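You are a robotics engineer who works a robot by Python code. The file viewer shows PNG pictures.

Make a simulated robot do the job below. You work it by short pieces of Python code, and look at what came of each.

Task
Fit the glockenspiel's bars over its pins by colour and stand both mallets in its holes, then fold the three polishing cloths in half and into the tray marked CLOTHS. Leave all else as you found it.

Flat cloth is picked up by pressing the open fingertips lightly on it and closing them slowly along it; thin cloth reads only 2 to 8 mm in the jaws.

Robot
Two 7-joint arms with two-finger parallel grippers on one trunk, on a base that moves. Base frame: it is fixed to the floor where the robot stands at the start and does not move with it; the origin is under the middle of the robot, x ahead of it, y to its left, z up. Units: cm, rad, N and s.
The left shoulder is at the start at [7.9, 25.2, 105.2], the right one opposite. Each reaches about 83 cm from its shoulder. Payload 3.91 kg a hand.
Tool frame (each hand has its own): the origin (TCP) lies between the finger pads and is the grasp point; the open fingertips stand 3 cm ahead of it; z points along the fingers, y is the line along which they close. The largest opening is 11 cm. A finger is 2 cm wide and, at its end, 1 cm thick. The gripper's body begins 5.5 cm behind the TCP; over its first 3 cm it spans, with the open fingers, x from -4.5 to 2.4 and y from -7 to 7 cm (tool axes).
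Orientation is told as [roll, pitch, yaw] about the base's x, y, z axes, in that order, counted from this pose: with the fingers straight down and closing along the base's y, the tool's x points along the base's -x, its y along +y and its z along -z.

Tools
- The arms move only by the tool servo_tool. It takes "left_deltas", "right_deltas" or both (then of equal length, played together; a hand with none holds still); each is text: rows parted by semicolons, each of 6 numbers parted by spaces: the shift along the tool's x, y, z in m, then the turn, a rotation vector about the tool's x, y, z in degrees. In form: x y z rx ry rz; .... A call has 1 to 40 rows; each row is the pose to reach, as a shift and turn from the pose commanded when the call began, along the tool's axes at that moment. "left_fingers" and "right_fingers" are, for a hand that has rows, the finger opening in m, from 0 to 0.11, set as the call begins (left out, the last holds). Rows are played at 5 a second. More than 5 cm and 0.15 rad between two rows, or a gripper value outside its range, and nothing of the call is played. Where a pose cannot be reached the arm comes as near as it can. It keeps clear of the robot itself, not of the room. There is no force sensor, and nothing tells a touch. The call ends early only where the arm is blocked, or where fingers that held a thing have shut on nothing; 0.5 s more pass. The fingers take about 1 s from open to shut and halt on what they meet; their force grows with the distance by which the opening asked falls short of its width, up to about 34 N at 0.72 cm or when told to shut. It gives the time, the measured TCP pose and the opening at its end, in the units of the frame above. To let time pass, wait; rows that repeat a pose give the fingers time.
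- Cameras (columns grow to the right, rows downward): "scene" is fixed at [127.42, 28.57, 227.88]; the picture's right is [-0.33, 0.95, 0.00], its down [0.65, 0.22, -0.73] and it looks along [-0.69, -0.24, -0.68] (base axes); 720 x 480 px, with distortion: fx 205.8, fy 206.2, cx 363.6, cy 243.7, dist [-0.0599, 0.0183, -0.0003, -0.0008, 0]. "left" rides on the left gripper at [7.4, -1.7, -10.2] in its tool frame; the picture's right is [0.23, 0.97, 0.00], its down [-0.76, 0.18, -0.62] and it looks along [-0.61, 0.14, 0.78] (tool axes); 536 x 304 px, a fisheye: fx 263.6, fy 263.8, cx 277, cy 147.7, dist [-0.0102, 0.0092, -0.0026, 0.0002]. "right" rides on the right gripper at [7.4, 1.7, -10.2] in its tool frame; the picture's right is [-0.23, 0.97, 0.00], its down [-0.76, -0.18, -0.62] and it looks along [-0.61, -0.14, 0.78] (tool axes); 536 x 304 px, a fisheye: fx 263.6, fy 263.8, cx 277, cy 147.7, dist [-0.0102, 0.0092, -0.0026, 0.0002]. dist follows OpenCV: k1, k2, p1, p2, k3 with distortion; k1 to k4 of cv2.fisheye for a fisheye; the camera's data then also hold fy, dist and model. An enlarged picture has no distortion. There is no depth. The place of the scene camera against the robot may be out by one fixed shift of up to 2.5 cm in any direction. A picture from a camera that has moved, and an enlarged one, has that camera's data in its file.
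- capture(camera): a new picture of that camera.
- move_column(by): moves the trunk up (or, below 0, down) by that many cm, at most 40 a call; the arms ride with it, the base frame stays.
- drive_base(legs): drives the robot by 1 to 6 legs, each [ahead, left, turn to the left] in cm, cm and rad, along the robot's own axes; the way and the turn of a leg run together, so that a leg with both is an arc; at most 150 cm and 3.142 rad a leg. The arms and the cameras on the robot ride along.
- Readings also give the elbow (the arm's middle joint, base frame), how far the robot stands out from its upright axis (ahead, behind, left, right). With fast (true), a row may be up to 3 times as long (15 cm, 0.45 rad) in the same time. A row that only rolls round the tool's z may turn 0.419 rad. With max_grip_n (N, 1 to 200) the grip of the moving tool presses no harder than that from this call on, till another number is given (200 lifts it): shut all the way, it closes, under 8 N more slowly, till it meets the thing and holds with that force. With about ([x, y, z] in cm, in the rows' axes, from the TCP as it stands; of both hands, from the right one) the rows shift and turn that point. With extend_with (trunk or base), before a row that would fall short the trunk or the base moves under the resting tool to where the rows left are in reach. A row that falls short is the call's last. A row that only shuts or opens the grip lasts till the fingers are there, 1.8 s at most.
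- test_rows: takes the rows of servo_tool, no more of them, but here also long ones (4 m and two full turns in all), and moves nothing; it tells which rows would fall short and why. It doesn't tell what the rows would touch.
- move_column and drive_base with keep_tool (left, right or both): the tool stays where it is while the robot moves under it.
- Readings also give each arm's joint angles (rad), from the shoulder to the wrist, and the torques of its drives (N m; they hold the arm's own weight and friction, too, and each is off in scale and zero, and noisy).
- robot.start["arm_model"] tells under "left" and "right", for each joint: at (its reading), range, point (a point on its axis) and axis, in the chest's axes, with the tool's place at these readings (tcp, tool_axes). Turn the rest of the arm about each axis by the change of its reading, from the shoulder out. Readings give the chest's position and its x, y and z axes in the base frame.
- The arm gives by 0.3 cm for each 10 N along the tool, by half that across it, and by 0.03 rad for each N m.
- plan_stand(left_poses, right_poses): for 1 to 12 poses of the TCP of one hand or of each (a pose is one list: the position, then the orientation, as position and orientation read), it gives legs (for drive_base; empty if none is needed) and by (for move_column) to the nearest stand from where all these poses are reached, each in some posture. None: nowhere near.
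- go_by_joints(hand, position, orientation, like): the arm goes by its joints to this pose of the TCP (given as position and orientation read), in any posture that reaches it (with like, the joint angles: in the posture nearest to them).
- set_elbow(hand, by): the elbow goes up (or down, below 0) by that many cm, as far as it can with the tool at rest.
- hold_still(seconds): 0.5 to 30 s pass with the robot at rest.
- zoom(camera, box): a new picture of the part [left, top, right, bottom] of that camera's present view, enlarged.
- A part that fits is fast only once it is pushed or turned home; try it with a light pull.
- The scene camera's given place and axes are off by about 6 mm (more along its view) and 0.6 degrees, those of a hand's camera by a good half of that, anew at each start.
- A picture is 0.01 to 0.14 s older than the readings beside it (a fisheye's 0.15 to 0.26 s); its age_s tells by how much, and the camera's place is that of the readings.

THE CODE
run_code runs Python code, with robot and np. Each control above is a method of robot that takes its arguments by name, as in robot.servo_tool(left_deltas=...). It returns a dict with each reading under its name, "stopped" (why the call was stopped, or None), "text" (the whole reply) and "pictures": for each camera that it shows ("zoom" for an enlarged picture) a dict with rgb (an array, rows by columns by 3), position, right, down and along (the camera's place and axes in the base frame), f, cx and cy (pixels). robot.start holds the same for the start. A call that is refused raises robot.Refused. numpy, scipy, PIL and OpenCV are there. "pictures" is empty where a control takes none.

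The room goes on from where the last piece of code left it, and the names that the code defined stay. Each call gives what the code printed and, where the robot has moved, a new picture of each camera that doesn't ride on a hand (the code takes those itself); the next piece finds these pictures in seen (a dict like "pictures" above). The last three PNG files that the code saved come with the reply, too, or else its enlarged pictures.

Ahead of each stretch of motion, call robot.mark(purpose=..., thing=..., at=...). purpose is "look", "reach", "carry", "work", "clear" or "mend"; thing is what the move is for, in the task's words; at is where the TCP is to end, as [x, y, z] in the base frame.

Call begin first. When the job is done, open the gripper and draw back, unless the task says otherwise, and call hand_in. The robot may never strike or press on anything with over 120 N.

Request:
begin()

```text
The code runs in /workdir/runs/start0.
t: 0.0
left_position: [41.1, 23.16, 107.82]
left_orientation: [-0.006, -0.008, 0.003]
left_opening: 11.0
left_joint angles: [2.751, 0.897, -1.602, 2.002, 2.103, -1.798, 1.166]
left_joint torques: [12.63, -3.62, 6.43, -2.46, -0.03, 0.08, -0.28]
left_elbow: [26.9, 49.29, 118.2]
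right_position: [42.58, -8.97, 112.77]
right_orientation: [0.002, 0.0, -0.012]
right_opening: 11.0
right_joint angles: [2.721, 0.454, -1.47, 1.707, -0.991, 1.824, -1.773]
right_joint torques: [15.26, -0.28, 5.73, -3.3, 0.14, 0.07, 0.0]
right_elbow: [33.9, -37.11, 122.4]
trunk travel left (down, up): [-31.4, 20.1]
robot x, y, heading: [-0.21, 0.11, -0.0]
stands out: [47.0, 31.0, 56.0, 43.0]
chest position: [6.19, 0.01, 106.24]
chest axes: [[0.8398, 0.0, -0.5429], [0.0, 1.0, 0.0], [0.5429, 0.0, 0.8398]]
at 0 s; pictures: scene
```

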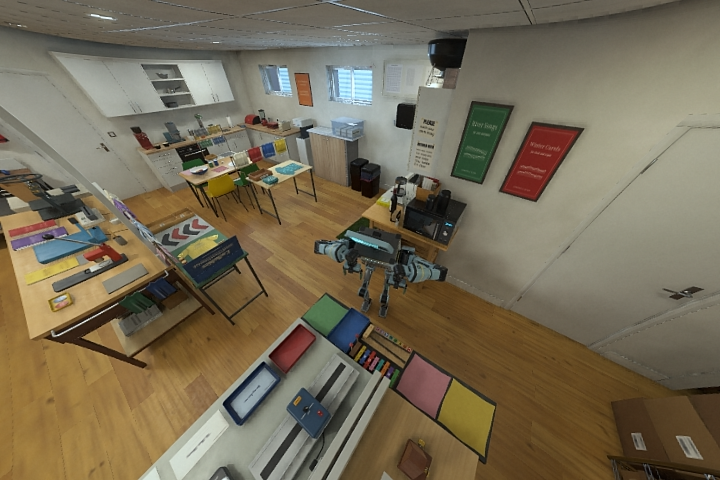

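```python
from PIL import Image
import json
print(robot.start.keys())
print({k:v for k,v in robot.start['pictures']['scene'].items() if k!='rgb'})
z=robot.zoom(camera='scene',box=[270,270,510,470])
print(z['text'])
Image.fromarray(z['pictures']['zoom']['rgb']).save('z1.png')
for c in ['left','right']:
    r=robot.capture(camera=c)
    p=r['pictures'][c]
    print({k:v for k,v in p.items() if k!='rgb'})
    Image.fromarray(p['rgb']).save(c+'.png')
print(robot.start['arm_model'])
```

```text
dict_keys(['stopped', 'text', 't', 'left_position', 'left_orientation', 'left_opening', 'left_joint angles', 'left_joint torques', 'left_elbow', 'right_position', 'right_orientation', 'right_opening', 'right_joint angles', 'right_joint torques', 'right_elbow', 'trunk travel left (down, up)', 'robot x, y, heading', 'stands out', 'chest position', 'chest axes', 'pictures', 'arm_model'])
{'position': array([127.42,  28.57, 227.88]), 'right': array([-0.3263,  0.9452,  0.    ]), 'down': array([ 0.6454,  0.2228, -0.7306]), 'along': array([-0.6906, -0.2384, -0.6828]), 'f': 205.8, 'cx': 363.6, 'cy': 243.7, 'fy': 206.2, 'dist': array([-0.0599,  0.0183, -0.0003, -0.0008,  0.    ]), 'model': 'radial', 'age_s': 0.027}
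2.28 times; it has an f, cx and cy of its own
{'position': array([ 33.67,  21.51, 117.91]), 'right': array([-0.2323,  0.9726, -0.0083]), 'down': array([0.7569, 0.1861, 0.6266]), 'along': array([ 0.6109,  0.1392, -0.7793]), 'f': 263.6, 'cx': 277.0, 'cy': 147.7, 'fy': 263.8, 'dist': array([-0.0102,  0.0092, -0.0026,  0.0002]), 'model': 'fisheye', 'age_s': 0.191}
{'position': array([ 35.29,  -7.05, 122.92]), 'right': array([2.369e-01, 9.716e-01, 4.000e-04]), 'down': array([ 0.76  , -0.1856,  0.6229]), 'along': array([ 0.6052, -0.1473, -0.7824]), 'f': 263.6, 'cx': 277.0, 'cy': 147.7, 'fy': 263.8, 'dist': array([-0.0102,  0.0092, -0.0026,  0.0002]), 'model': 'fisheye', 'age_s': 0.232}
{'left': {'at': [2.75012, 0.89745, -1.60239, 2.00259, 2.10365, -1.79699, 1.16588], 'range': [[-1.15192, 2.96706], [-0.40143, 2.56563], [-2.56563, 2.56563], [0.03491, 2.51327], [-2.86234, 2.86234], [-2.00713, 2.00713], [-3.00197, 3.00197]], 'point': [[2.0, 18.2, 0.0], [2.0, 25.2, 0.0], [4.38, 33.01, 5.75], [10.9, 49.35, 21.31], [13.9, 41.91, 27.74], [18.04, 23.25, 36.18], [21.05, 23.22, 31.58]], 'axis': [[0.0, -1.0, 0.0], [-0.9243, 0.0, 0.3816], [-0.2379, -0.7818, -0.5764], [0.9144, 0.0197, -0.4042], [-0.1977, 0.8932, -0.4037], [-0.7687, -0.3969, -0.5016], [-0.5485, 0.0055, 0.8362]], 'slides': [False, False, False, False, False, False, False], 'tcp': [28.46, 23.15, 20.29], 'tool_axes': [[-0.8362, -0.0033, -0.5485], [0.0003, 1.0, -0.0064], [0.5485, -0.0055, -0.8362]]}, 'right': {'at': [2.72114, 0.45344, -1.47027, 1.70606, -0.99222, 1.82439, -1.7736], 'range': [[-1.15192, 2.96706], [-0.40143, 2.56563], [-2.56563, 2.56563], [0.03491, 2.51327], [-2.86234, 2.86234], [-2.00713, 2.00713], [-3.00197, 3.00197]], 'point': [[2.0, -18.2, 0.0], [2.0, -25.2, 0.0], [5.66, -29.57, 8.19], [14.47, -37.1, 28.63], [15.95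, -28.74, 34.43], [16.7, -9.0, 41.2], [19.69, -8.99, 36.58]], 'axis': [[0.0, -1.0, 0.0], [0.9129, 0.0, -0.4082], [0.3669, -0.4381, 0.8207], [-0.9262, -0.0902, 0.366], [0.036, 0.9453, 0.3241], [-0.8207, 0.2131, -0.5302], [0.543, 0.0018, -0.8397]], 'slides': [False, False, False, False, False, False, False], 'tcp': [27.02, -8.96, 25.25], 'tool_axes': [[-0.8397, 0.0119, -0.5429], [0.009, 0.9999, 0.008], [0.543, 0.0018, -0.8397]]}}
at 0 s; pictures: z1.png, left.png, right.png
```

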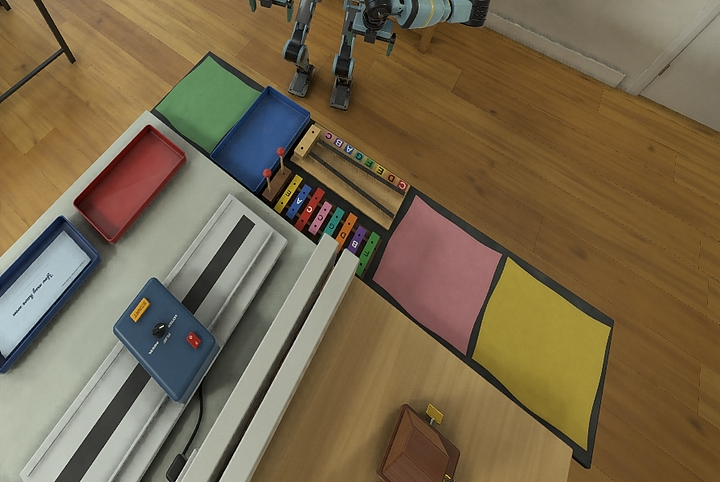

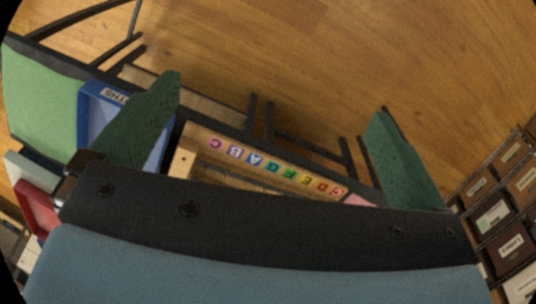

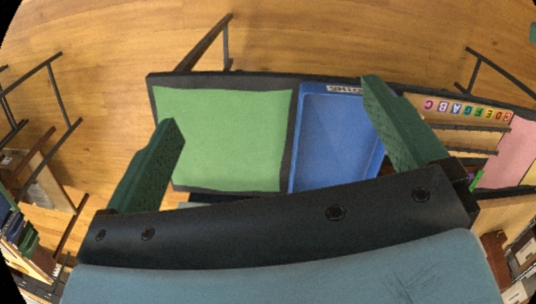

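```python
def zm(cam,box,name):
    z=robot.zoom(camera=cam,box=box)
    p=z['pictures']['zoom']
    Image.fromarray(p['rgb']).save(name)
    return p
Z1=zm('scene',[340,315,420,395],'z1.png')
Z2=zm('scene',[295,285,385,365],'z2.png')
Z3=zm('scene',[385,345,505,470],'z3.png')
for z in (Z1,Z2,Z3): print({k:v for k,v in z.items() if k!='rgb'}, z['rgb'].shape)
```

```text
{'position': array([127.42,  28.57, 227.88]), 'right': array([-0.3263,  0.9452,  0.    ]), 'down': array([ 0.6454,  0.2228, -0.7306]), 'along': array([-0.6906, -0.2384, -0.6828]), 'f': 1176.4, 'cx': 262.2, 'cy': -410.2, 'age_s': 0.027} (482, 720, 3)
{'position': array([127.42,  28.57, 227.88]), 'right': array([-0.3263,  0.9452,  0.    ]), 'down': array([ 0.6454,  0.2228, -0.7306]), 'along': array([-0.6906, -0.2384, -0.6828]), 'f': 1199.7, 'cx': 500.5, 'cy': -241.2, 'age_s': 0.027} (482, 720, 3)
{'position': array([127.42,  28.57, 227.88]), 'right': array([-0.3263,  0.9452,  0.    ]), 'down': array([ 0.6454,  0.2228, -0.7306]), 'along': array([-0.6906, -0.2384, -0.6828]), 'f': 733.8, 'cx': 55.3, 'cy': -366.1, 'age_s': 0.027} (482, 720, 3)
at 0 s; pictures: z1.png, z2.png, z3.png
```

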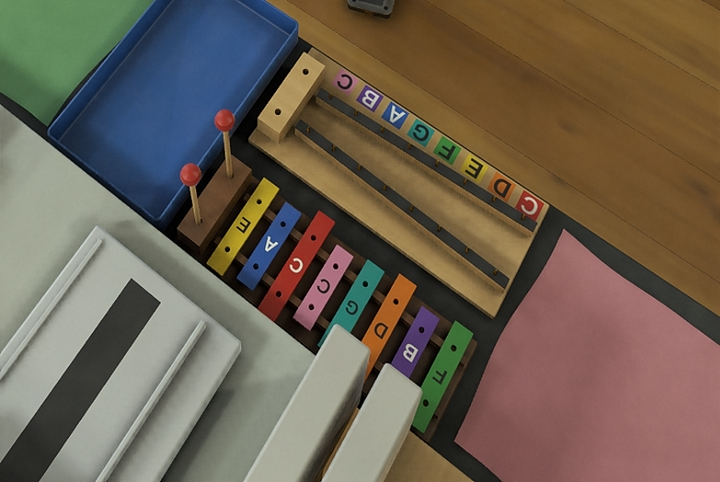

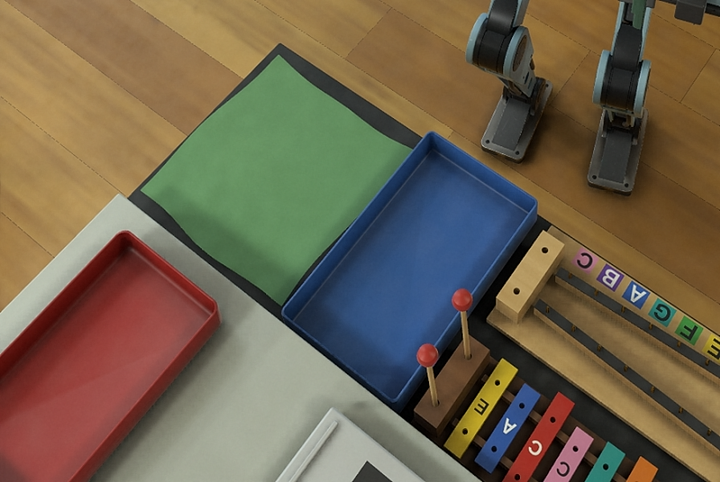

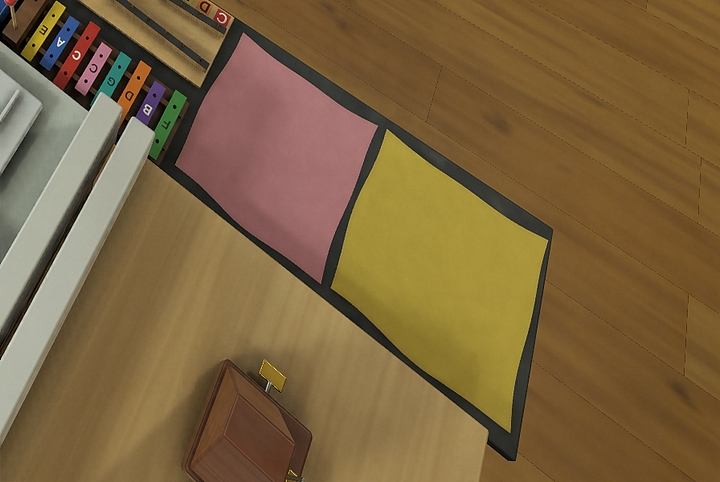

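```python
import cv2
from scipy.spatial.transform import Rotation as Rot
def ray(p,u,v):
    m=p.get('model',None); fy=p.get('fy',p['f'])
    x=(u-p['cx'])/p['f']; y=(v-p['cy'])/fy
    if m is not None:
        K=np.array([[p['f'],0,p['cx']],[0,fy,p['cy']],[0,0,1.]])
        pt=np.array([[[u,v]]],float)
        if m=='fisheye': x,y=cv2.fisheye.undistortPoints(pt,K,np.array(p['dist'],float))[0,0]
        else: x,y=cv2.undistortPointsIter(pt,K,np.array(p['dist'],float),None,None,(3,100,1e-9))[0,0]
    d=np.array(p['right'])*x+np.array(p['down'])*y+np.array(p['along'])
    return np.array(p['position'],float),d/np.linalg.norm(d)
def onz(p,u,v,z):
    o,d=ray(p,u,v); return o+d*(z-o[2])/d[2]
def proj(p,X):
    X=np.atleast_2d(np.array(X,float))-p['position']
    M=np.array([p['right'],p['down'],p['along']]).T
    c=np.linalg.solve(M,X.T).T
    m=p.get('model',None); fy=p.get('fy',p['f'])
    K=np.array([[p['f'],0,p['cx']],[0,fy,p['cy']],[0,0,1.]])
    if m=='fisheye': return cv2.fisheye.projectPoints(c[:,None,:],np.zeros(3),np.zeros(3),K,np.array(p['dist'],float))[0][:,0]
    if m is not None: return cv2.projectPoints(c,np.zeros(3),np.zeros(3),K,np.array(p['dist'],float))[0][:,0]
    return np.c_[c[:,0]/c[:,2]*p['f']+p['cx'],c[:,1]/c[:,2]*fy+p['cy']]
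def tri(obs):
    A=np.zeros((3,3));b=np.zeros(3);R=[]
    for p,u,v in obs:
        o,d=ray(p,u,v);M=np.eye(3)-np.outer(d,d);A+=M;b+=M@o;R.append((o,M))
    X=np.linalg.solve(A,b)
    return X.round(2),[round(float(np.linalg.norm(M@(X-o))),2) for o,M in R]
L0=zm('left',[160,100,380,225],'z1.png')
R0=zm('right',[130,55,400,208],'z2.png')
R1=zm('right',[390,80,536,200],'z3.png')
for z in (L0,R0,R1): print({k:v for k,v in z.items() if k!='rgb'}, z['rgb'].shape)
```

```text
{'position': array([ 33.67,  21.51, 117.91]), 'right': array([-0.2323,  0.9726, -0.0083]), 'down': array([0.7569, 0.1861, 0.6266]), 'along': array([ 0.6109,  0.1392, -0.7793]), 'f': 583.6, 'cx': 287.2, 'cy': 230.3, 'age_s': 0.191} (536, 536, 3)
{'position': array([ 35.29,  -7.05, 122.92]), 'right': array([2.369e-01, 9.716e-01, 4.000e-04]), 'down': array([ 0.76  , -0.1856,  0.6229]), 'along': array([ 0.6052, -0.1473, -0.7824]), 'f': 451.4, 'cx': 296.7, 'cy': 302.3, 'age_s': 0.232} (536, 536, 3)
{'position': array([ 35.29,  -7.05, 122.92]), 'right': array([2.369e-01, 9.716e-01, 4.000e-04]), 'down': array([ 0.76  , -0.1856,  0.6229]), 'along': array([ 0.6052, -0.1473, -0.7824]), 'f': 481.4, 'cx': -220.5, 'cy': 291.6, 'age_s': 0.232} (536, 536, 3)
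at 0 s; pictures: z1.png, z2.png, z3.png
```

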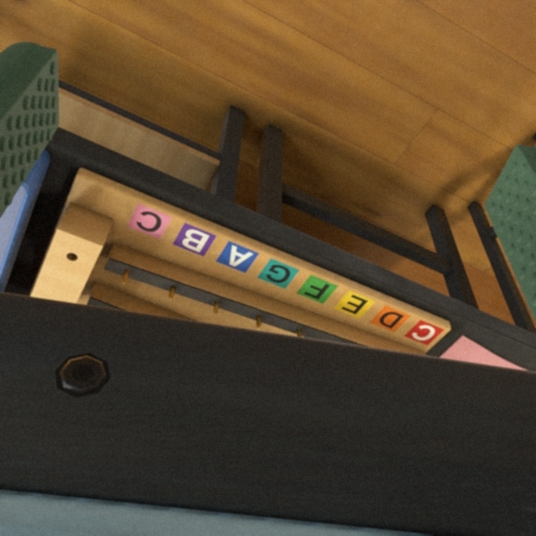

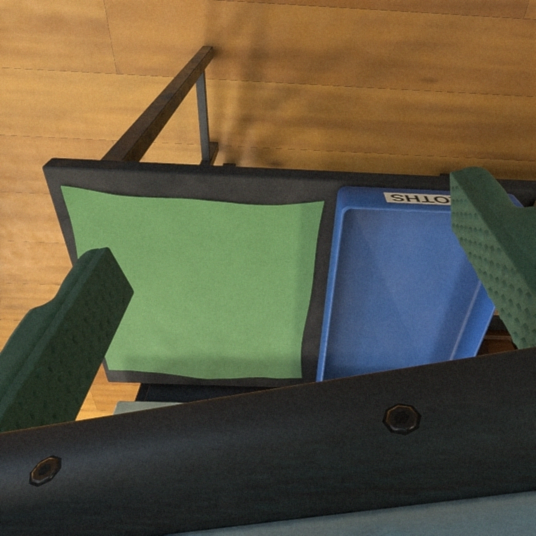

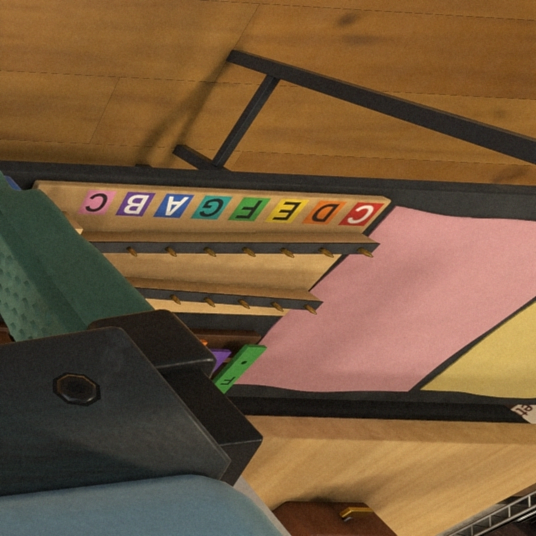

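```python
print('pinkC',tri([(Z1,345,81),(L0,148,221),(R1,97,202)]), tri([(L0,148,221),(R1,97,202)]))
print('A',tri([(Z1,395,116),(L0,237,256),(R1,174,206)]), tri([(L0,237,256),(R1,174,206)]))
print('redC',tri([(Z1,529,205),(L0,424,332),(R1,361,213)]), tri([(L0,424,332),(R1,361,213)]))
print('pink corner',tri([(Z1,564,229),(L0,463,336),(R1,397,206)]),tri([(L0,463,336),(R1,397,206)]))
print('green corner',tri([(Z2,279,55),(R0,62,186)]))
print('green corner',tri([(Z2,141,190),(R0,108,369)]))
print('hole',tri([(Z1,305,72),(L0,72,257)]))
print('table corner',tri([(Z2,280,43),(R0,43,167)]))
print('pink far corner',tri([(Z3,322,283),(R1,411,390)]))
print('bar F hole',tri([(Z1,453,348),(R1,244,363)]))
```

```text
pinkC (array([62.64, 16.91, 83.04]), [0.32, 0.35, 0.53]) (array([63.67, 17.12, 81.81]), [0.0, 0.0])
A (array([64.74, 24.  , 82.92]), [0.29, 0.49, 0.58]) (array([66.1 , 24.63, 81.37]), [0.08, 0.08])
redC (array([69.55, 41.38, 83.06]), [0.32, 0.85, 0.77]) (array([72.28, 43.92, 80.26]), [0.04, 0.04])
pink corner (array([70.39, 45.7 , 81.96]), [0.3, 0.88, 0.83]) (array([73.46, 48.83, 78.79]), [0.07, 0.07])
green corner (array([ 47.68, -32.43,  82.27]), [0.59, 0.59])
green corner (array([ 71.52, -40.25,  82.3 ]), [0.78, 0.78])
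hole (array([64.41, 12.49, 86.49]), [0.15, 0.15])
table corner (array([ 45.68, -33.3 ,  81.98]), [0.59, 0.59])
pink far corner (array([101.68,  61.22,  82.31]), [0.56, 0.56])
bar F hole (array([87.16, 35.39, 85.03]), [0.51, 0.51])
at 0 s; pictures: none, as the robot has not moved
```

```python
from PIL import ImageDraw
ZS=zm('scene',[280,270,510,480],'zs.png')
def topview(p,z,xr,yr,s=6,name='top.png',grid=10,T=None):
    # image: up = +x, left = +y ; T: (origin xy, angle) of the frame shown
    xs=np.arange(xr[1],xr[0],-1/s); ys=np.arange(yr[1],yr[0],-1/s)
    X,Y=np.meshgrid(xs,ys,indexing='ij')
    P=np.c_[X.ravel(),Y.ravel(),np.full(X.size,float(z))]
    if T is not None:
        c,sn=np.cos(T[2]),np.sin(T[2])
        P[:,:2]=P[:,:2]@np.array([[c,sn],[-sn,c]])+np.array(T[:2])
    uv=proj(p,P).astype(np.float32)
    im=cv2.remap(p['rgb'],uv[:,0].reshape(X.shape),uv[:,1].reshape(X.shape),cv2.INTER_CUBIC)
    I=Image.fromarray(im); d=ImageDraw.Draw(I,'RGBA')
    if grid:
        for x in np.arange(np.ceil(xr[0]/grid)*grid,xr[1],grid):
            d.line([(0,(xr[1]-x)*s),(I.width,(xr[1]-x)*s)],fill=(255,255,255,70)); d.text((2,(xr[1]-x)*s),'%g'%x,fill=(255,255,0))
        for y in np.arange(np.ceil(yr[0]/grid)*grid,yr[1],grid):
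            d.line([((yr[1]-y)*s,0),((yr[1]-y)*s,I.height)],fill=(255,255,255,70)); d.text(((yr[1]-y)*s+2,2),'%g'%y,fill=(255,255,0))
    if name: I.save(name)
    return I
topview(ZS,82,(-10,150),(-70,130),5,'z1.png')
topview(ZS,0,(-50,110),(-70,130),5,'z2.png')
zm('scene',[280,190,480,340],'z3.png');
```

```text
at 0 s; pictures: z1.png, z2.png, z3.png
```

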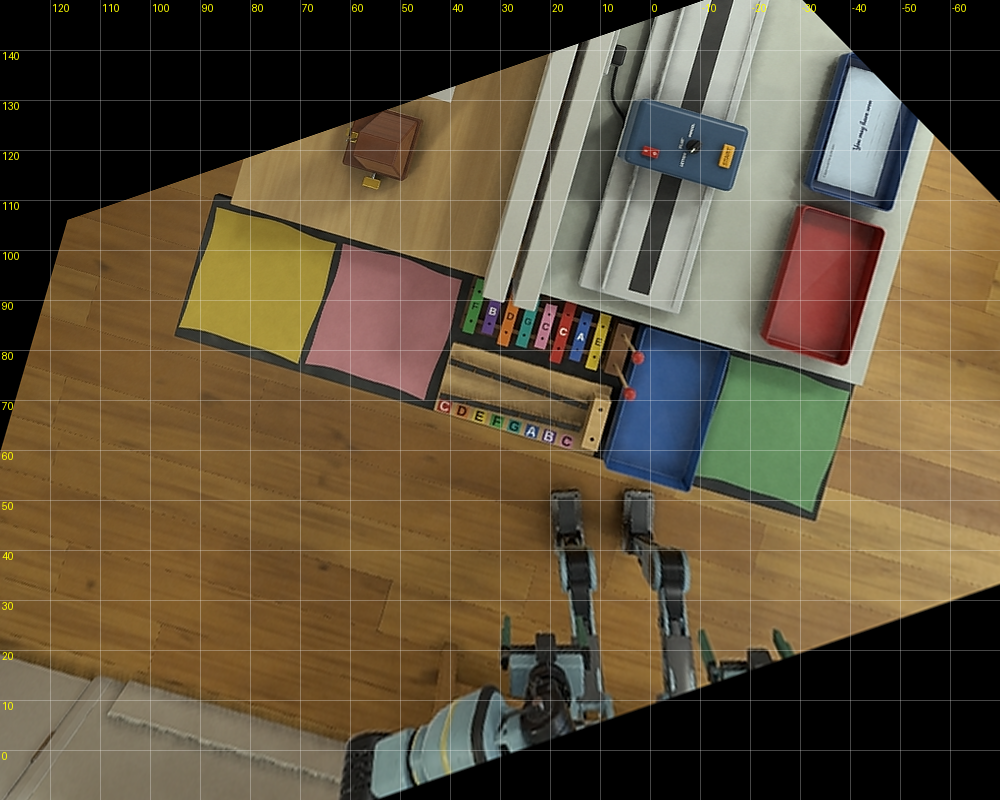

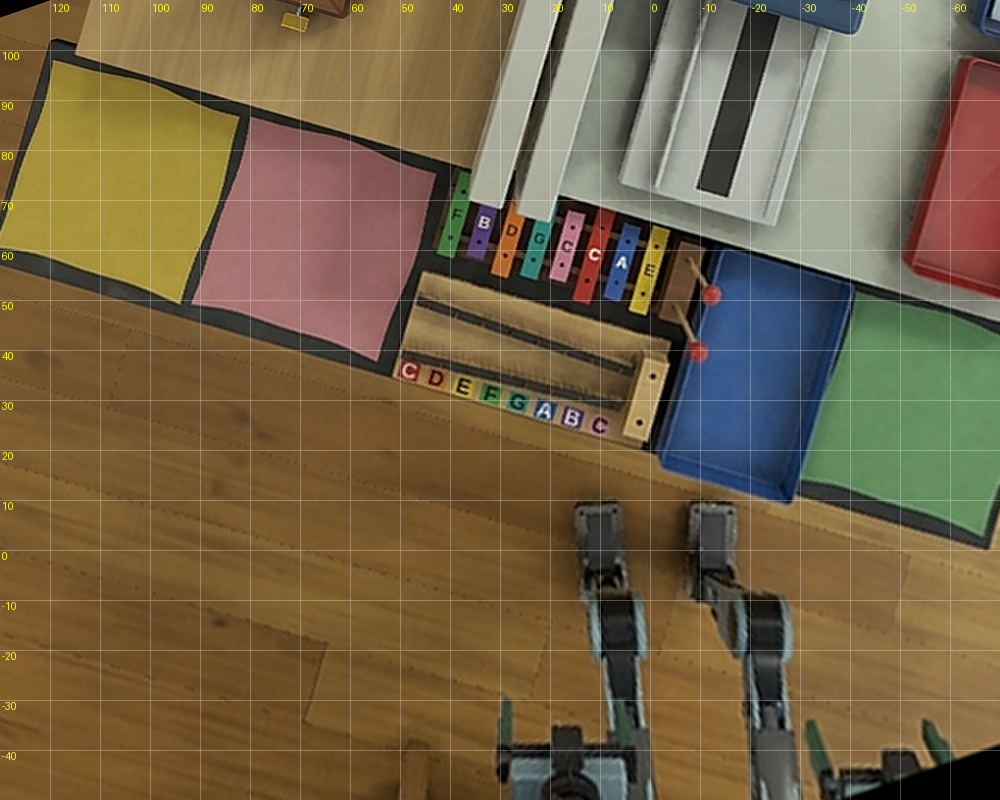

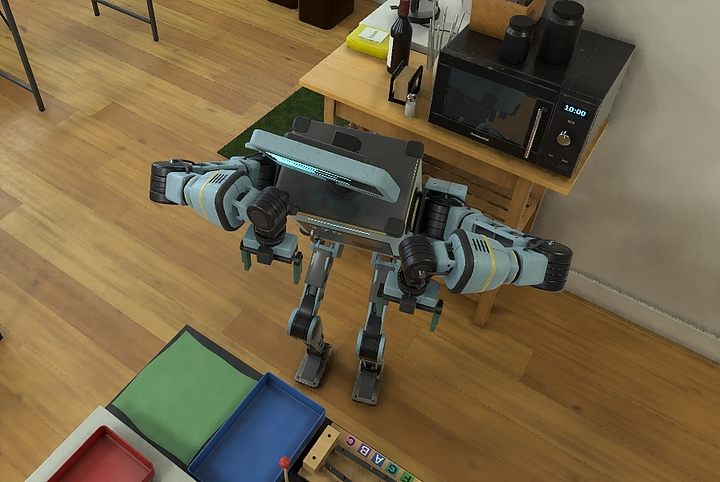

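```python
TH=-0.283
def toT(P):
    P=np.array(P,float); c,s=np.cos(TH),np.sin(TH); Q=P.copy()
    Q[...,0]=c*P[...,0]+s*P[...,1]; Q[...,1]=-s*P[...,0]+c*P[...,1]; return Q
def toB(P):
    P=np.array(P,float); c,s=np.cos(TH),np.sin(TH); Q=P.copy()
    Q[...,0]=c*P[...,0]-s*P[...,1]; Q[...,1]=s*P[...,0]+c*P[...,1]; return Q
np.set_printoptions(precision=2,suppress=True,linewidth=160)
def vert(p,base,top,zb):
    B=onz(p,*base,zb); o,d=ray(p,*top)
    t=np.dot(B[:2]-o[:2],d[:2])/np.dot(d[:2],d[:2]); X=o+t*d
    return toT(B),toT(X)
print('mallet1',vert(Z1,(230,176),(224,120),86))
print('mallet2',vert(Z1,(197,222),(190,174),86))
for n,uv in dict(h1=(305,72),h2=(277,112)).items(): print(n,toT(onz(Z1,*uv,86.5)))
for n,uv in dict(E1=(258,201),E2=(226,250),A1=(283,225),A2=(256,265),C1=(314,238),C2=(279,293),c1=(335,267),c2=(311,307),G1=(365,284),D1=(396,301),B1=(421,330),F1=(453,348),F2=(426,403)).items(): print(n,toT(onz(Z1,*uv,85)))
for n,uv in dict(E1=(263,178),E2=(279,188),E3=(222,275),E4=(206,265)).items(): print(n,toT(onz(Z1,*uv,85)))
topview(Z1,85,(50,90),(20,68),20,'z1.png',5,T=(0,0,TH))
zm('scene',[380,240,440,300],'z2.png');zm('scene',[330,230,390,290],'z3.png');
```

```text
mallet1 (array([73.32, 29.44, 86.  ]), array([ 73.54,  29.17, 101.32]))
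mallet2 (array([79.42, 29.35, 86.  ]), array([79.56, 29.2 , 99.83]))
h1 [58.38 29.84 86.5 ]
h2 [64.35 29.81 86.5 ]
E1 [73.38 33.44 85.  ]
E2 [79.61 33.51 85.  ]
A1 [73.82 37.22 85.  ]
A2 [78.91 37.11 85.  ]
C1 [72.93 40.82 85.  ]
C2 [79.72 40.74 85.  ]
c1 [74.06 44.32 85.  ]
c2 [78.84 44.32 85.  ]
G1 [73.58 47.9  85.  ]
D1 [73.06 51.5  85.  ]
B1 [73.89 55.07 85.  ]
F1 [73.4  58.64 85.  ]
F2 [79.3  58.73 85.  ]
E1 [71.   32.46 85.  ]
E2 [70.83 34.6  85.  ]
E3 [81.87 34.64 85.  ]
E4 [82.09 32.61 85.  ]
at 0 s; pictures: z1.png, z2.png, z3.png
```

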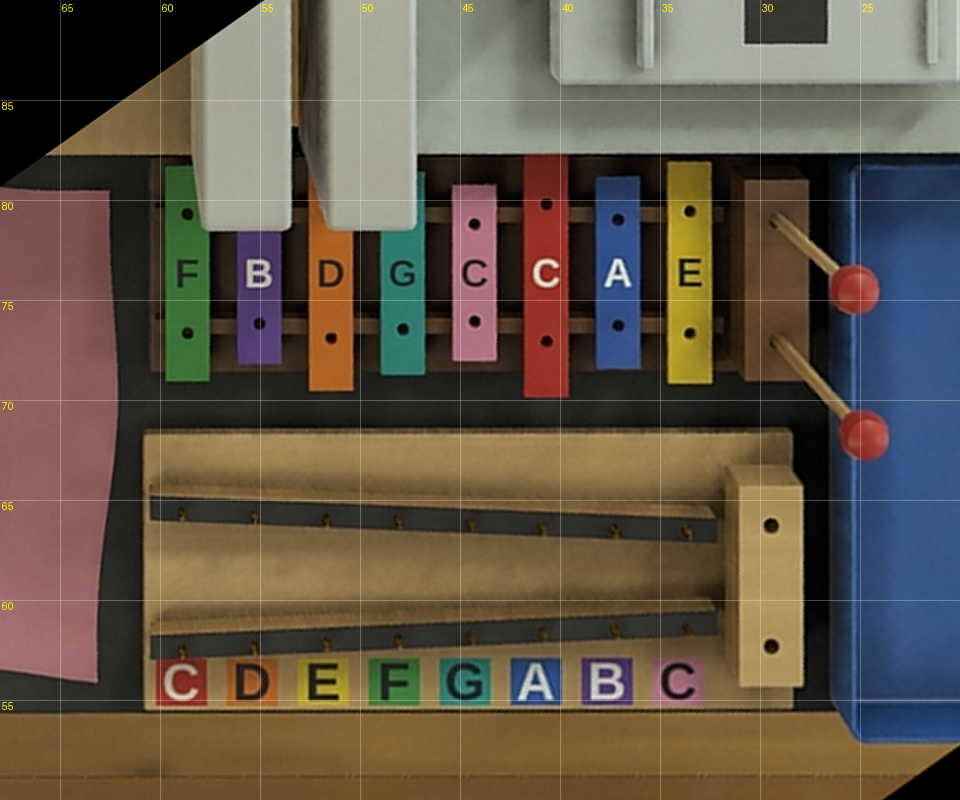

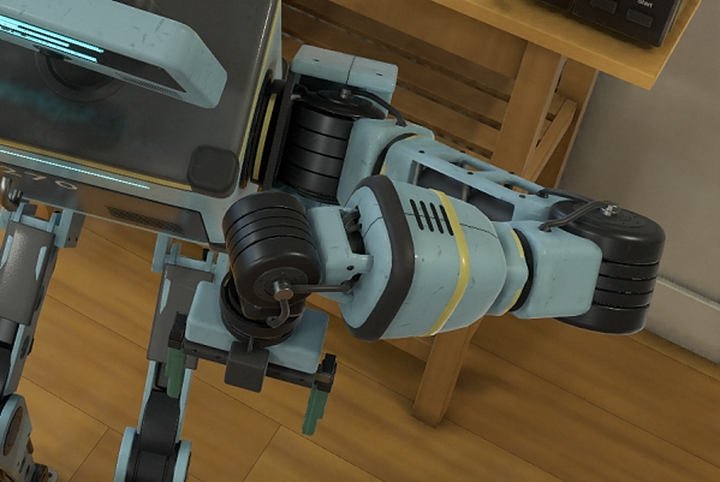

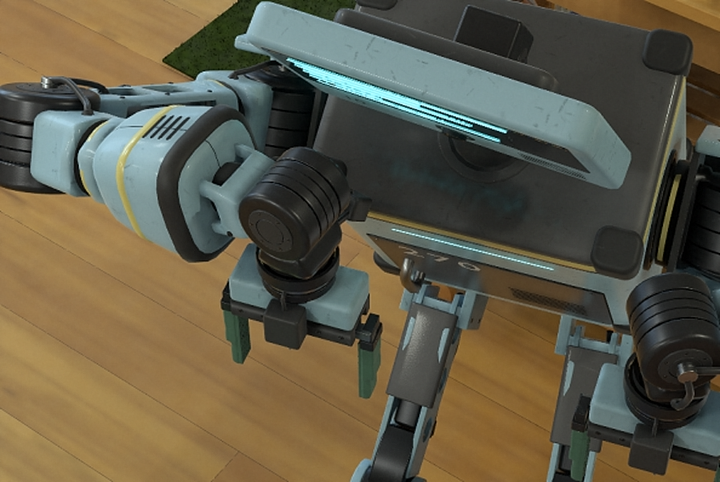

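```python
S=robot.start
def leg_to(S,xy,h):
    x,y,h0=S['robot x, y, heading']; d=np.array(xy[:2])-[x,y]; t=h-h0
    a=h0+t/2; k=np.sinc(t/2/np.pi)
    return [float((np.cos(a)*d[0]+np.sin(a)*d[1])/k),float((-np.sin(a)*d[0]+np.cos(a)*d[1])/k),float(t)]
tgt=toB([23,22,0]); leg=leg_to(S,tgt,TH); print(tgt,leg)
robot.mark(purpose='reach',thing="glockenspiel's bars",at=[float(a) for a in toB([64.3,45,107.8])])
S=robot.drive_base(legs=[leg]); print(S['text'])
def cap(c,name=None):
    p=robot.capture(camera=c)['pictures'][c]
    if name: Image.fromarray(p['rgb']).resize((1072,608),Image.LANCZOS).save(name)
    return p
L1=cap('left','z1.png'); R2=cap('right','z2.png')
```

```text
[28.23 14.7   0.  ] [26.18345236034705, 18.518923932270447, -0.283]
t: 2.4
left_position: [74.14, 26.47, 107.89]
left_orientation: [-0.005, -0.007, -0.262]
left_opening: 11.0
left_joint angles: [2.751, 0.897, -1.602, 2.002, 2.103, -1.798, 1.166]
left_joint torques: [13.05, -3.18, 6.21, -2.35, -0.15, 0.12, -0.23]
left_elbow: [67.4, 55.5, 118.21]
right_position: [67.17, -4.89, 112.82]
right_orientation: [0.002, 0.0, -0.277]
right_opening: 11.0
right_joint angles: [2.721, 0.454, -1.47, 1.707, -0.991, 1.824, -1.773]
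right_joint torques: [15.42, -0.76, 5.59, -3.0, 0.08, -0.05, 0.04]
right_elbow: [51.5, -29.7, 122.4]
trunk travel left (down, up): [-31.4, 20.1]
robot x, y, heading: [28.46, 14.79, -0.268]
stands out: [47.0, 31.0, 56.0, 43.0]
chest position: [34.41, 13.3, 106.25]
chest axes: [[0.8111, -0.2197, -0.5421], [0.2619, 0.9651, 0.0007], [0.523, -0.1426, 0.8403]]
at 2 s; pictures: scene, z1.png, z2.png
```

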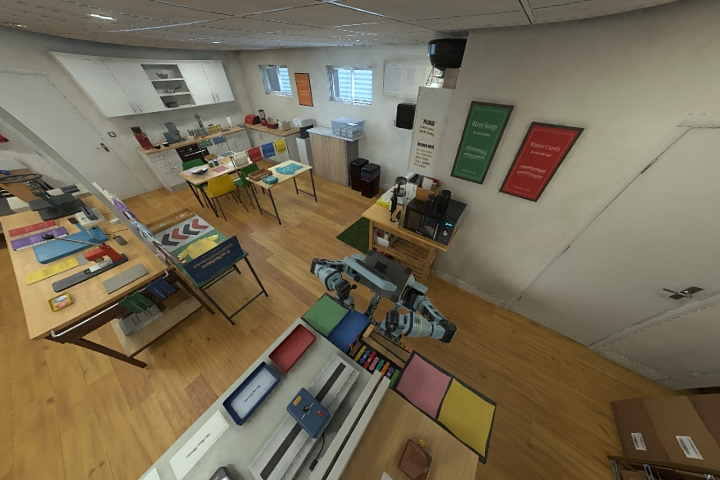

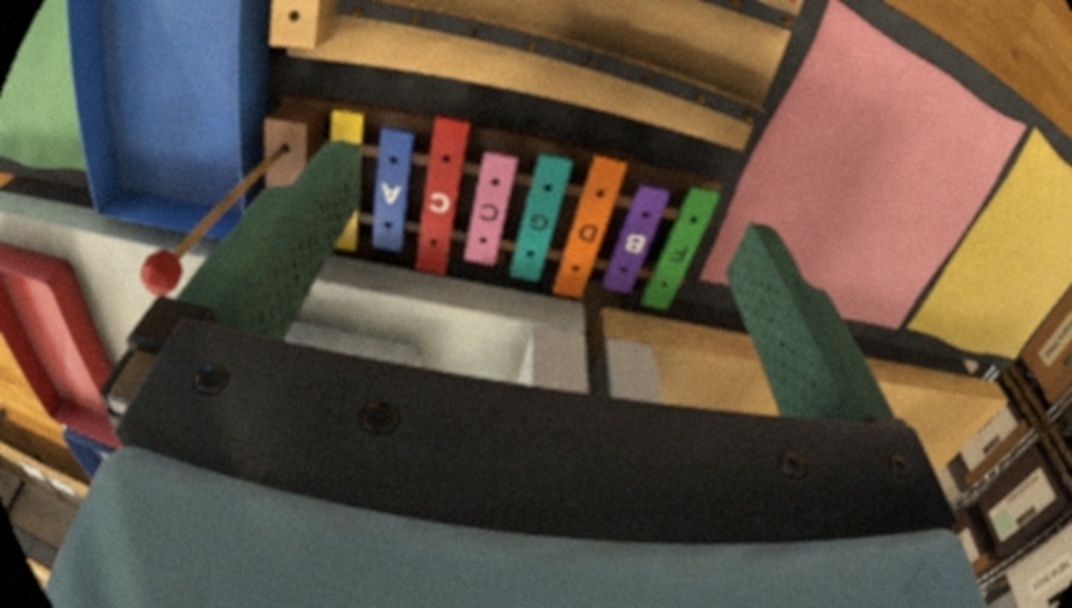

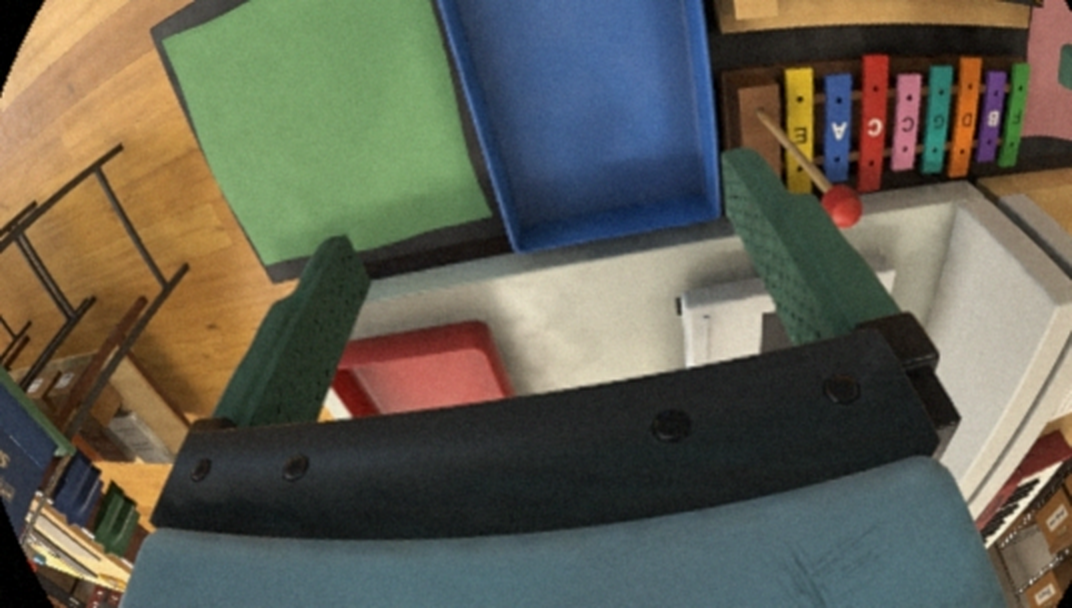

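```python
La=zm('left',[150,40,270,160],'z1.png')
Lb=zm('left',[250,65,380,205],'z2.png')
Ra=zm('right',[370,10,536,176],'z3.png')
for z in (La,Lb,Ra): print({k:v for k,v in z.items() if k!='rgb'}, z['rgb'].shape)
```

```text
{'position': array([ 66.53,  26.84, 117.96]), 'right': array([ 0.03,  1.  , -0.01]), 'down': array([ 0.78, -0.02,  0.63]), 'along': array([ 0.63, -0.03, -0.78]), 'f': 1005.4, 'cx': 562.7, 'cy': 480.9, 'age_s': 0.205} (536, 536, 3)
{'position': array([ 66.53,  26.84, 117.96]), 'right': array([ 0.03,  1.  , -0.01]), 'down': array([ 0.78, -0.02,  0.63]), 'along': array([ 0.63, -0.03, -0.78]), 'f': 929.2, 'cx': 118.4, 'cy': 319.0, 'age_s': 0.205} (536, 536, 3)
{'position': array([ 60.6 ,  -1.14, 122.95]), 'right': array([0.48, 0.88, 0.  ]), 'down': array([ 0.68, -0.38,  0.62]), 'along': array([ 0.55, -0.3 , -0.78]), 'f': 373.5, 'cx': -138.5, 'cy': 416.0, 'age_s': 0.246} (536, 536, 3)
at 2 s; pictures: z1.png, z2.png, z3.png
```

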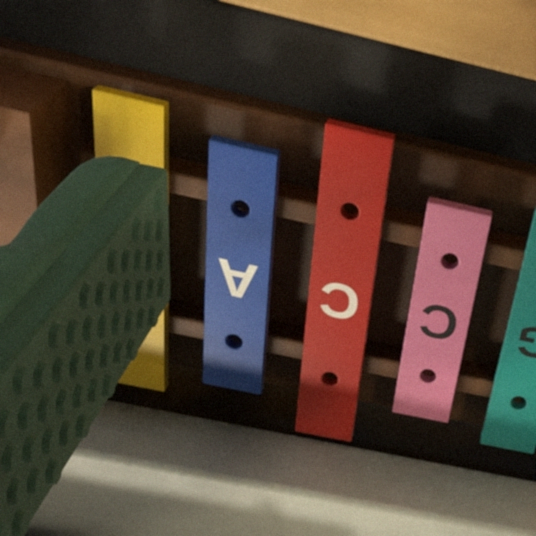

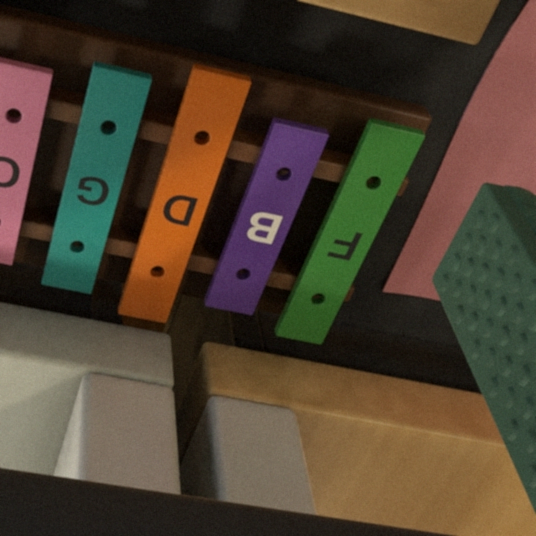

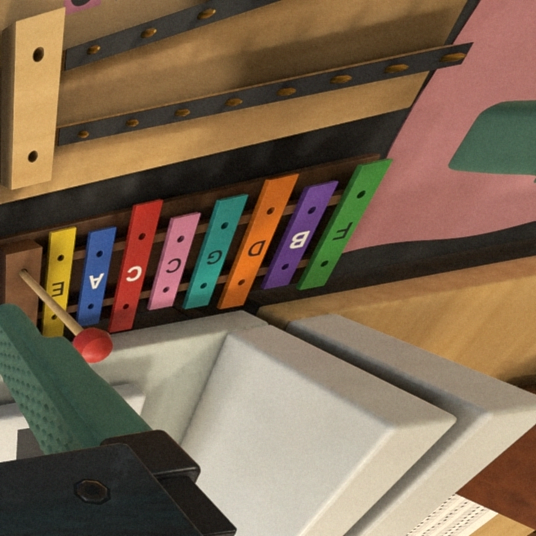

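```python
def T(obs):
    X,e=tri(obs); return toT(X),e
print('A1',T([(La,240,208),(Ra,100,255)]),T([(La,240,208),(Ra,100,255),(Z1,283,225)]))
print('A2',T([(La,234,341),(Ra,92,304)]))
print('C1',T([(La,349,210),(Ra,143,235)]))
print('c1',T([(La,449,260),(Ra,181,239)]))
print('G1',T([(Lb,108,127),(Ra,225,225)]))
print('D1',T([(Lb,202,137),(Ra,273,211)]))
print('F1',T([(Lb,373,182),(Ra,360,194)]),T([(Lb,373,182),(Ra,360,194),(Z1,453,348)]))
print('F2',T([(Lb,318,298),(Ra,325,263)]))
print('part base',T([(Lb,85,374),(Ra,229,334)]))
print('part top',T([(Ra,390,428),(Z1,335,325)]),T([(Ra,458,421),(Z1,369,348)]))
print('part2 top',T([(Ra,494,413),(Z1,386,363)]))
print('mallet head',T([(L1,80,136),(Ra,92,344)]),T([(L1,80,136),(Ra,92,344),(Z1,224,120)]))
print(toT(S['left_position']),toT(S['right_position']))
```

```text
A1 (array([73.98, 36.65, 83.92]), [0.13, 0.13]) (array([73.79, 36.78, 84.12]), [0.1, 0.32, 0.35])
A2 (array([79.36, 36.71, 83.97]), [0.09, 0.09])
C1 (array([73.02, 40.43, 83.87]), [0.07, 0.07])
c1 (array([74.24, 44.26, 83.63]), [0.14, 0.14])
G1 (array([73.87, 48.11, 83.48]), [0.14, 0.14])
D1 (array([73.41, 51.99, 83.52]), [0.23, 0.23])
F1 (array([73.96, 60.01, 82.74]), [0.2, 0.2]) (array([73.26, 58.84, 84.19]), [0.51, 0.43, 0.24])
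F2 (array([80.37, 60.06, 82.84]), [0.13, 0.13])
part base (array([84.32, 49.72, 86.81]), [0.05, 0.05])
part top (array([ 83.44,  49.09, 102.7 ]), [0.32, 0.32]) (array([ 83.3 ,  52.7 , 103.06]), [0.32, 0.32])
part2 top (array([ 83.26,  54.67, 102.93]), [0.16, 0.16])
mallet head (array([ 73.29,  28.14, 100.8 ]), [0.1, 0.1]) (array([ 73.31,  28.47, 100.67]), [0.35, 0.27, 0.51])
[ 63.8   46.12 107.89] [ 65.86  14.06 112.82]
at 2 s; pictures: none, as the robot has not moved
```

```python
import time
def tiles(cam,box=(0,0,536,304),step=80,size=90):
    out=[]
    l,t,r,b=box
    nx=max(1,int(np.ceil((r-l-size)/step))+1); ny=max(1,int(np.ceil((b-t-size)/step))+1)
    xs=np.linspace(l,max(l,r-size),nx); ys=np.linspace(t,max(t,b-size),ny)
    W,H=(720,480) if cam=='scene' else (536,304)
    for y in ys:
        for x in xs:
            x0=int(min(max(x,0),W-size)); y0=int(min(max(y,0),H-size))
            out.append(robot.zoom(camera=cam,box=[x0,y0,x0+size,y0+size])['pictures']['zoom'])
    return out
def sample(ts,P):
    # P: (...,3) base-frame points -> rgb from best tile
    sh=P.shape[:-1]; out=np.zeros(sh+(3,),np.uint8); best=np.full(sh,-1e9,np.float32)
    for p in ts:
        M=np.linalg.inv(np.array([p['right'],p['down'],p['along']]).T)
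        c=(P-p['position'])@M.T
        zc=np.maximum(c[...,2],1e-3)
        U=(c[...,0]/zc*p['f']+p['cx']).astype(np.float32); V=(c[...,1]/zc*p['f']+p['cy']).astype(np.float32)
        H,W=p['rgb'].shape[:2]
        m=np.minimum(np.minimum(U,W-1-U),np.minimum(V,H-1-V))
        ok=(m>0)&(m>best)
        if not ok.any(): continue
        im=cv2.remap(p['rgb'],np.clip(U,-1,W),np.clip(V,-1,H),cv2.INTER_LINEAR)
        out[ok]=im[ok]; best[ok]=m[ok]
    return out
def ortho(ts,z,ur,vr,s=30):
    us=ur[1]-np.arange(int((ur[1]-ur[0])*s))/s; vs=vr[1]-np.arange(int((vr[1]-vr[0])*s))/s
    U,V=np.meshgrid(us,vs,indexing='ij')
    return sample(ts,toB(np.stack([U,V,np.full(U.shape,float(z))],-1)))
def show(im,ur,vr,s,name,grid=2,pts=(),gain=1.0):
    I=Image.fromarray(np.clip(im.astype(float)*gain,0,255).astype(np.uint8)); d=ImageDraw.Draw(I,'RGBA')
    if grid:
        for x in np.arange(np.ceil(ur[0]/grid)*grid,ur[1],grid):
            d.line([(0,(ur[1]-x)*s),(I.width,(ur[1]-x)*s)],fill=(255,255,255,45)); d.text((2,(ur[1]-x)*s),'%g'%x,fill=(255,255,0))
        for y in np.arange(np.ceil(vr[0]/grid)*grid,vr[1],grid):
            d.line([((vr[1]-y)*s,0),((vr[1]-y)*s,I.height)],fill=(255,255,255,45)); d.text(((vr[1]-y)*s+2,2),'%g'%y,fill=(255,255,0))
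    for q in pts:
        x,y=(vr[1]-q[1])*s,(ur[1]-q[0])*s
        d.line([(x-6,y),(x+6,y)],fill=(0,255,255,255)); d.line([(x,y-6),(x,y+6)],fill=(0,255,255,255))
    I.save(name)
def oshow(ts,z,ur,vr,s,name,**k):
    im=ortho(ts,z,ur,vr,s); show(im,ur,vr,s,name,**k); return im
t0=time.time()
ST={}
ST['L1']=dict(S=S,ts=tiles('left',(100,0,450,200)))
ST['R1']=dict(S=S,ts=tiles('right',(60,0,536,160)))
print(time.time()-t0,len(ST['L1']['ts']))
oshow(ST['L1']['ts'],84,(56,88),(26,66),26,'z1.png');
oshow(ST['R1']['ts'],84,(56,88),(26,66),26,'z2.png');
```

```text
11.100376605987549 15
at 2 s; pictures: z1.png, z2.png
```

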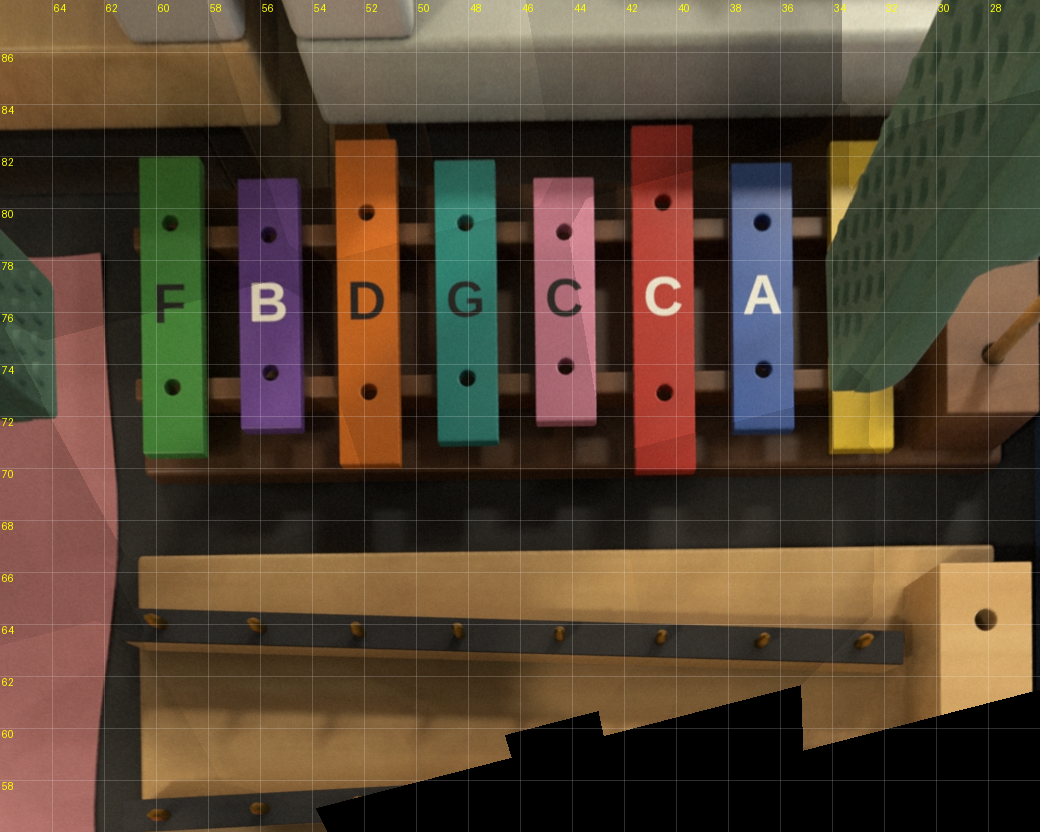

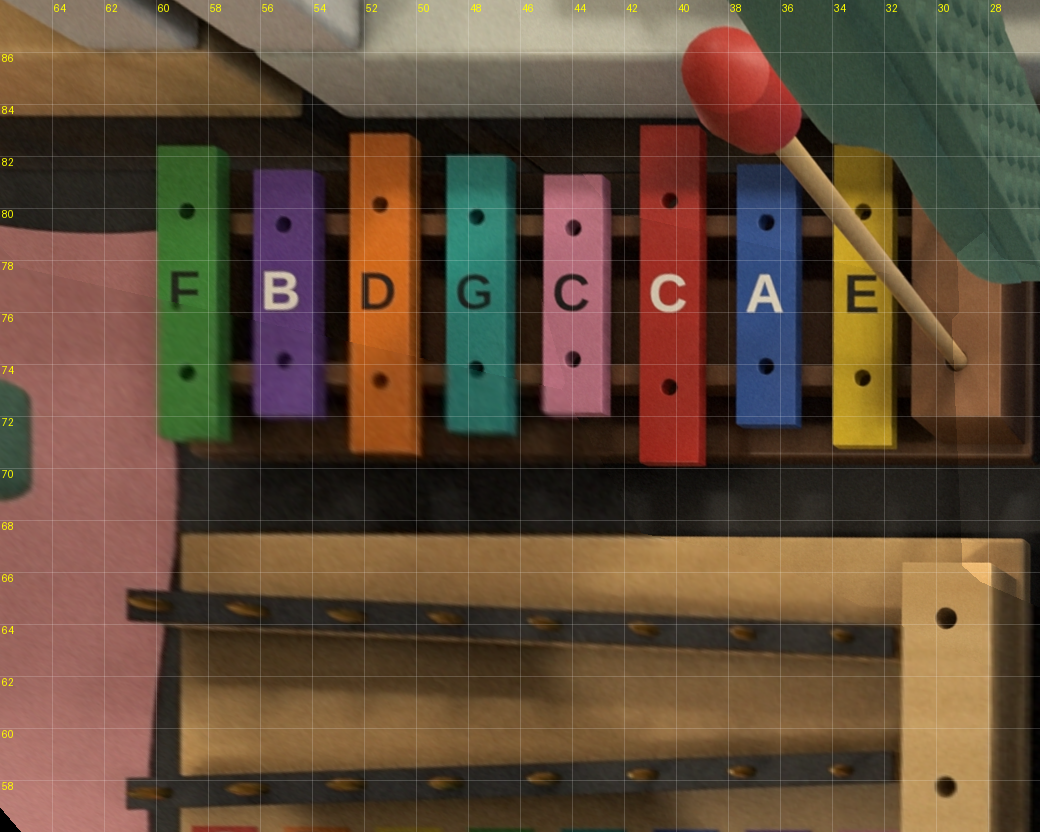

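```python
R0m=np.diag([-1.,1,-1])
def RofB(o): return Rot.from_euler('xyz',o).as_matrix()@R0m
def RT(yaw=0,pitch=0,roll=0):  # table-frame angles in degrees -> base rotation
    return Rot.from_euler('z',TH).as_matrix()@Rot.from_euler('xyz',np.radians([roll,pitch,yaw])).as_matrix()@R0m
def eulT(R): return np.degrees(Rot.from_matrix(Rot.from_euler('z',-TH).as_matrix()@R@R0m).as_euler('xyz'))[::-1]
def pose(h,s=None):
    s=s or S; return np.array(s[h+'_position'],float),RofB(s[h+'_orientation'])
CMD={h:pose(h) for h in ('left','right')}   # tracked commanded poses (base frame)
def rows_of(h,poses):
    p0,R0_=CMD[h]; out=[]
    for p,R in poses:
        d=R0_.T@(p-p0)/100; rv=np.degrees(Rot.from_matrix(R0_.T@R).as_rotvec())
        out.append('%.5f %.5f %.5f %.3f %.3f %.3f'%(*d,*rv))
    return '; '.join(out)
def dense(h,wps,blend=2.0):
    # wps: list of (T-frame xyz, R or None); polyline with rounded corners -> dense samples
    P=[CMD[h][0]]; Rs=[CMD[h][1]]
    for p,R in wps: P.append(toB(p)); Rs.append(Rs[-1] if R is None else R)
    P=np.array(P); n=len(P)
    L=[max(np.linalg.norm(P[i+1]-P[i]),1e-6) for i in range(n-1)]
    def at(t):
        i=min(int(t),n-2); f=t-i
        return P[i]+(P[i+1]-P[i])*f
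    ts=np.linspace(0,n-1,200*(n-1)+1); Q=np.array([at(t) for t in ts])
    for i in range(1,n-1):
        b=min(blend,L[i-1]*0.5,L[i]*0.5)
        if b<1e-3: continue
        ta,tb=i-b/L[i-1],i+b/L[i]; A,B=at(ta),at(tb)
        m=(ts>=ta)&(ts<=tb); w=np.where(ts[m]<i,0.5*(ts[m]-ta)/(i-ta),0.5+0.5*(ts[m]-i)/(tb-i))[:,None]
        Q[m]=(1-w)**2*A+2*w*(1-w)*P[i]+w**2*B
    from scipy.spatial.transform import Slerp
    RR=Slerp(np.arange(n),Rot.from_matrix(np.array(Rs)))(ts)
    return Q,RR
def timed(Q,RR,step=3.5,rstep=0.11,n=None,nmin=2):
    dl=np.linalg.norm(np.diff(Q,axis=0),axis=1); dr=(RR[:-1].inv()*RR[1:]).magnitude()
    c=np.r_[0,np.cumsum(np.maximum(dl/step,dr/rstep)+1e-9)]
    need=max(nmin,int(np.ceil(c[-1]*1.25+0.3)))
    if n is None: n=need
    x=np.arange(1,n+1)/n; a=0.2
    e=np.where(x<a,x*x/(2*a),np.where(x>1-a,1-a-(1-x)**2/(2*a),x-a/2))/(1-a)
    idx=np.clip(np.searchsorted(c,e*c[-1]-1e-12),0,len(c)-1); idx[-1]=len(c)-1
    return [(Q[i],RR[int(i)].as_matrix()) for i in idx],need
def rep(s=None):
    s=s or S
    for h in ('left','right'):
        p,R=pose(h,s); print(h,'T',toT(p),'ypr',eulT(R),'open',s[h+'_opening'],'err',toT(p-CMD[h][0]),'q',s[h+'_joint angles'])
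    print('t',s['t'],'stopped',s['stopped'])
def play(plans,fingers={},**kw):
    global S
    a={h+'_deltas':rows_of(h,ps) for h,ps in plans.items()}
    for h,f in fingers.items(): a[h+'_fingers']=f/100
    S=robot.servo_tool(**a,**kw)
    for h,ps in plans.items(): CMD[h]=ps[-1]
    if S['stopped']:
        print('STOPPED',S['text'])
        for h in plans: CMD[h]=pose(h)
    return S
def move(h,wps,f=None,step=3.5,blend=2.0,nmin=2,hold=0,pre=0,test=False,**kw):
    ps,_=timed(*dense(h,wps,blend),step=step,nmin=nmin)
    ps=[CMD[h]]*pre+ps+[ps[-1]]*hold
    if test: 
        print(robot.test_rows(**{h+'_deltas':rows_of(h,ps)})['text']); return
    return play({h:ps},{} if f is None else {h:f},**kw)
def mark(purpose,thing,at): robot.mark(purpose=purpose,thing=thing,at=[round(float(a),1) for a in toB(at)])
W=[([75.3,58.7,92],RT(0.75))]
move('left',W,test=True)
mark('reach','green F bar',[75.3,58.7,88])
move('left',W,f=2.8); rep()
ST['L2']=dict(S=S,ts=tiles('left',(60,0,420,220)))
cap('left','z2.png')
oshow(ST['L2']['ts'],85.6,(66,86),(44,66),45,'z1.png');
```

```text
every row is in reach
left T [75.39 58.72 91.93] ypr [ 0.92 -0.17 -0.11] open 2.83 err [ 0.09  0.02 -0.07] q [2.417, 1.035, -1.761, 1.721, 1.712, -1.588, 0.672]
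right T [ 66.03  14.17 112.78] ypr [ 0.34 -0.    0.11] open 11.0 err [ 0.17  0.11 -0.04] q [2.723, 0.454, -1.47, 1.705, -0.991, 1.826, -1.773]
t 5.2 stopped None
at 5 s; pictures: scene, z2.png, z1.png
```

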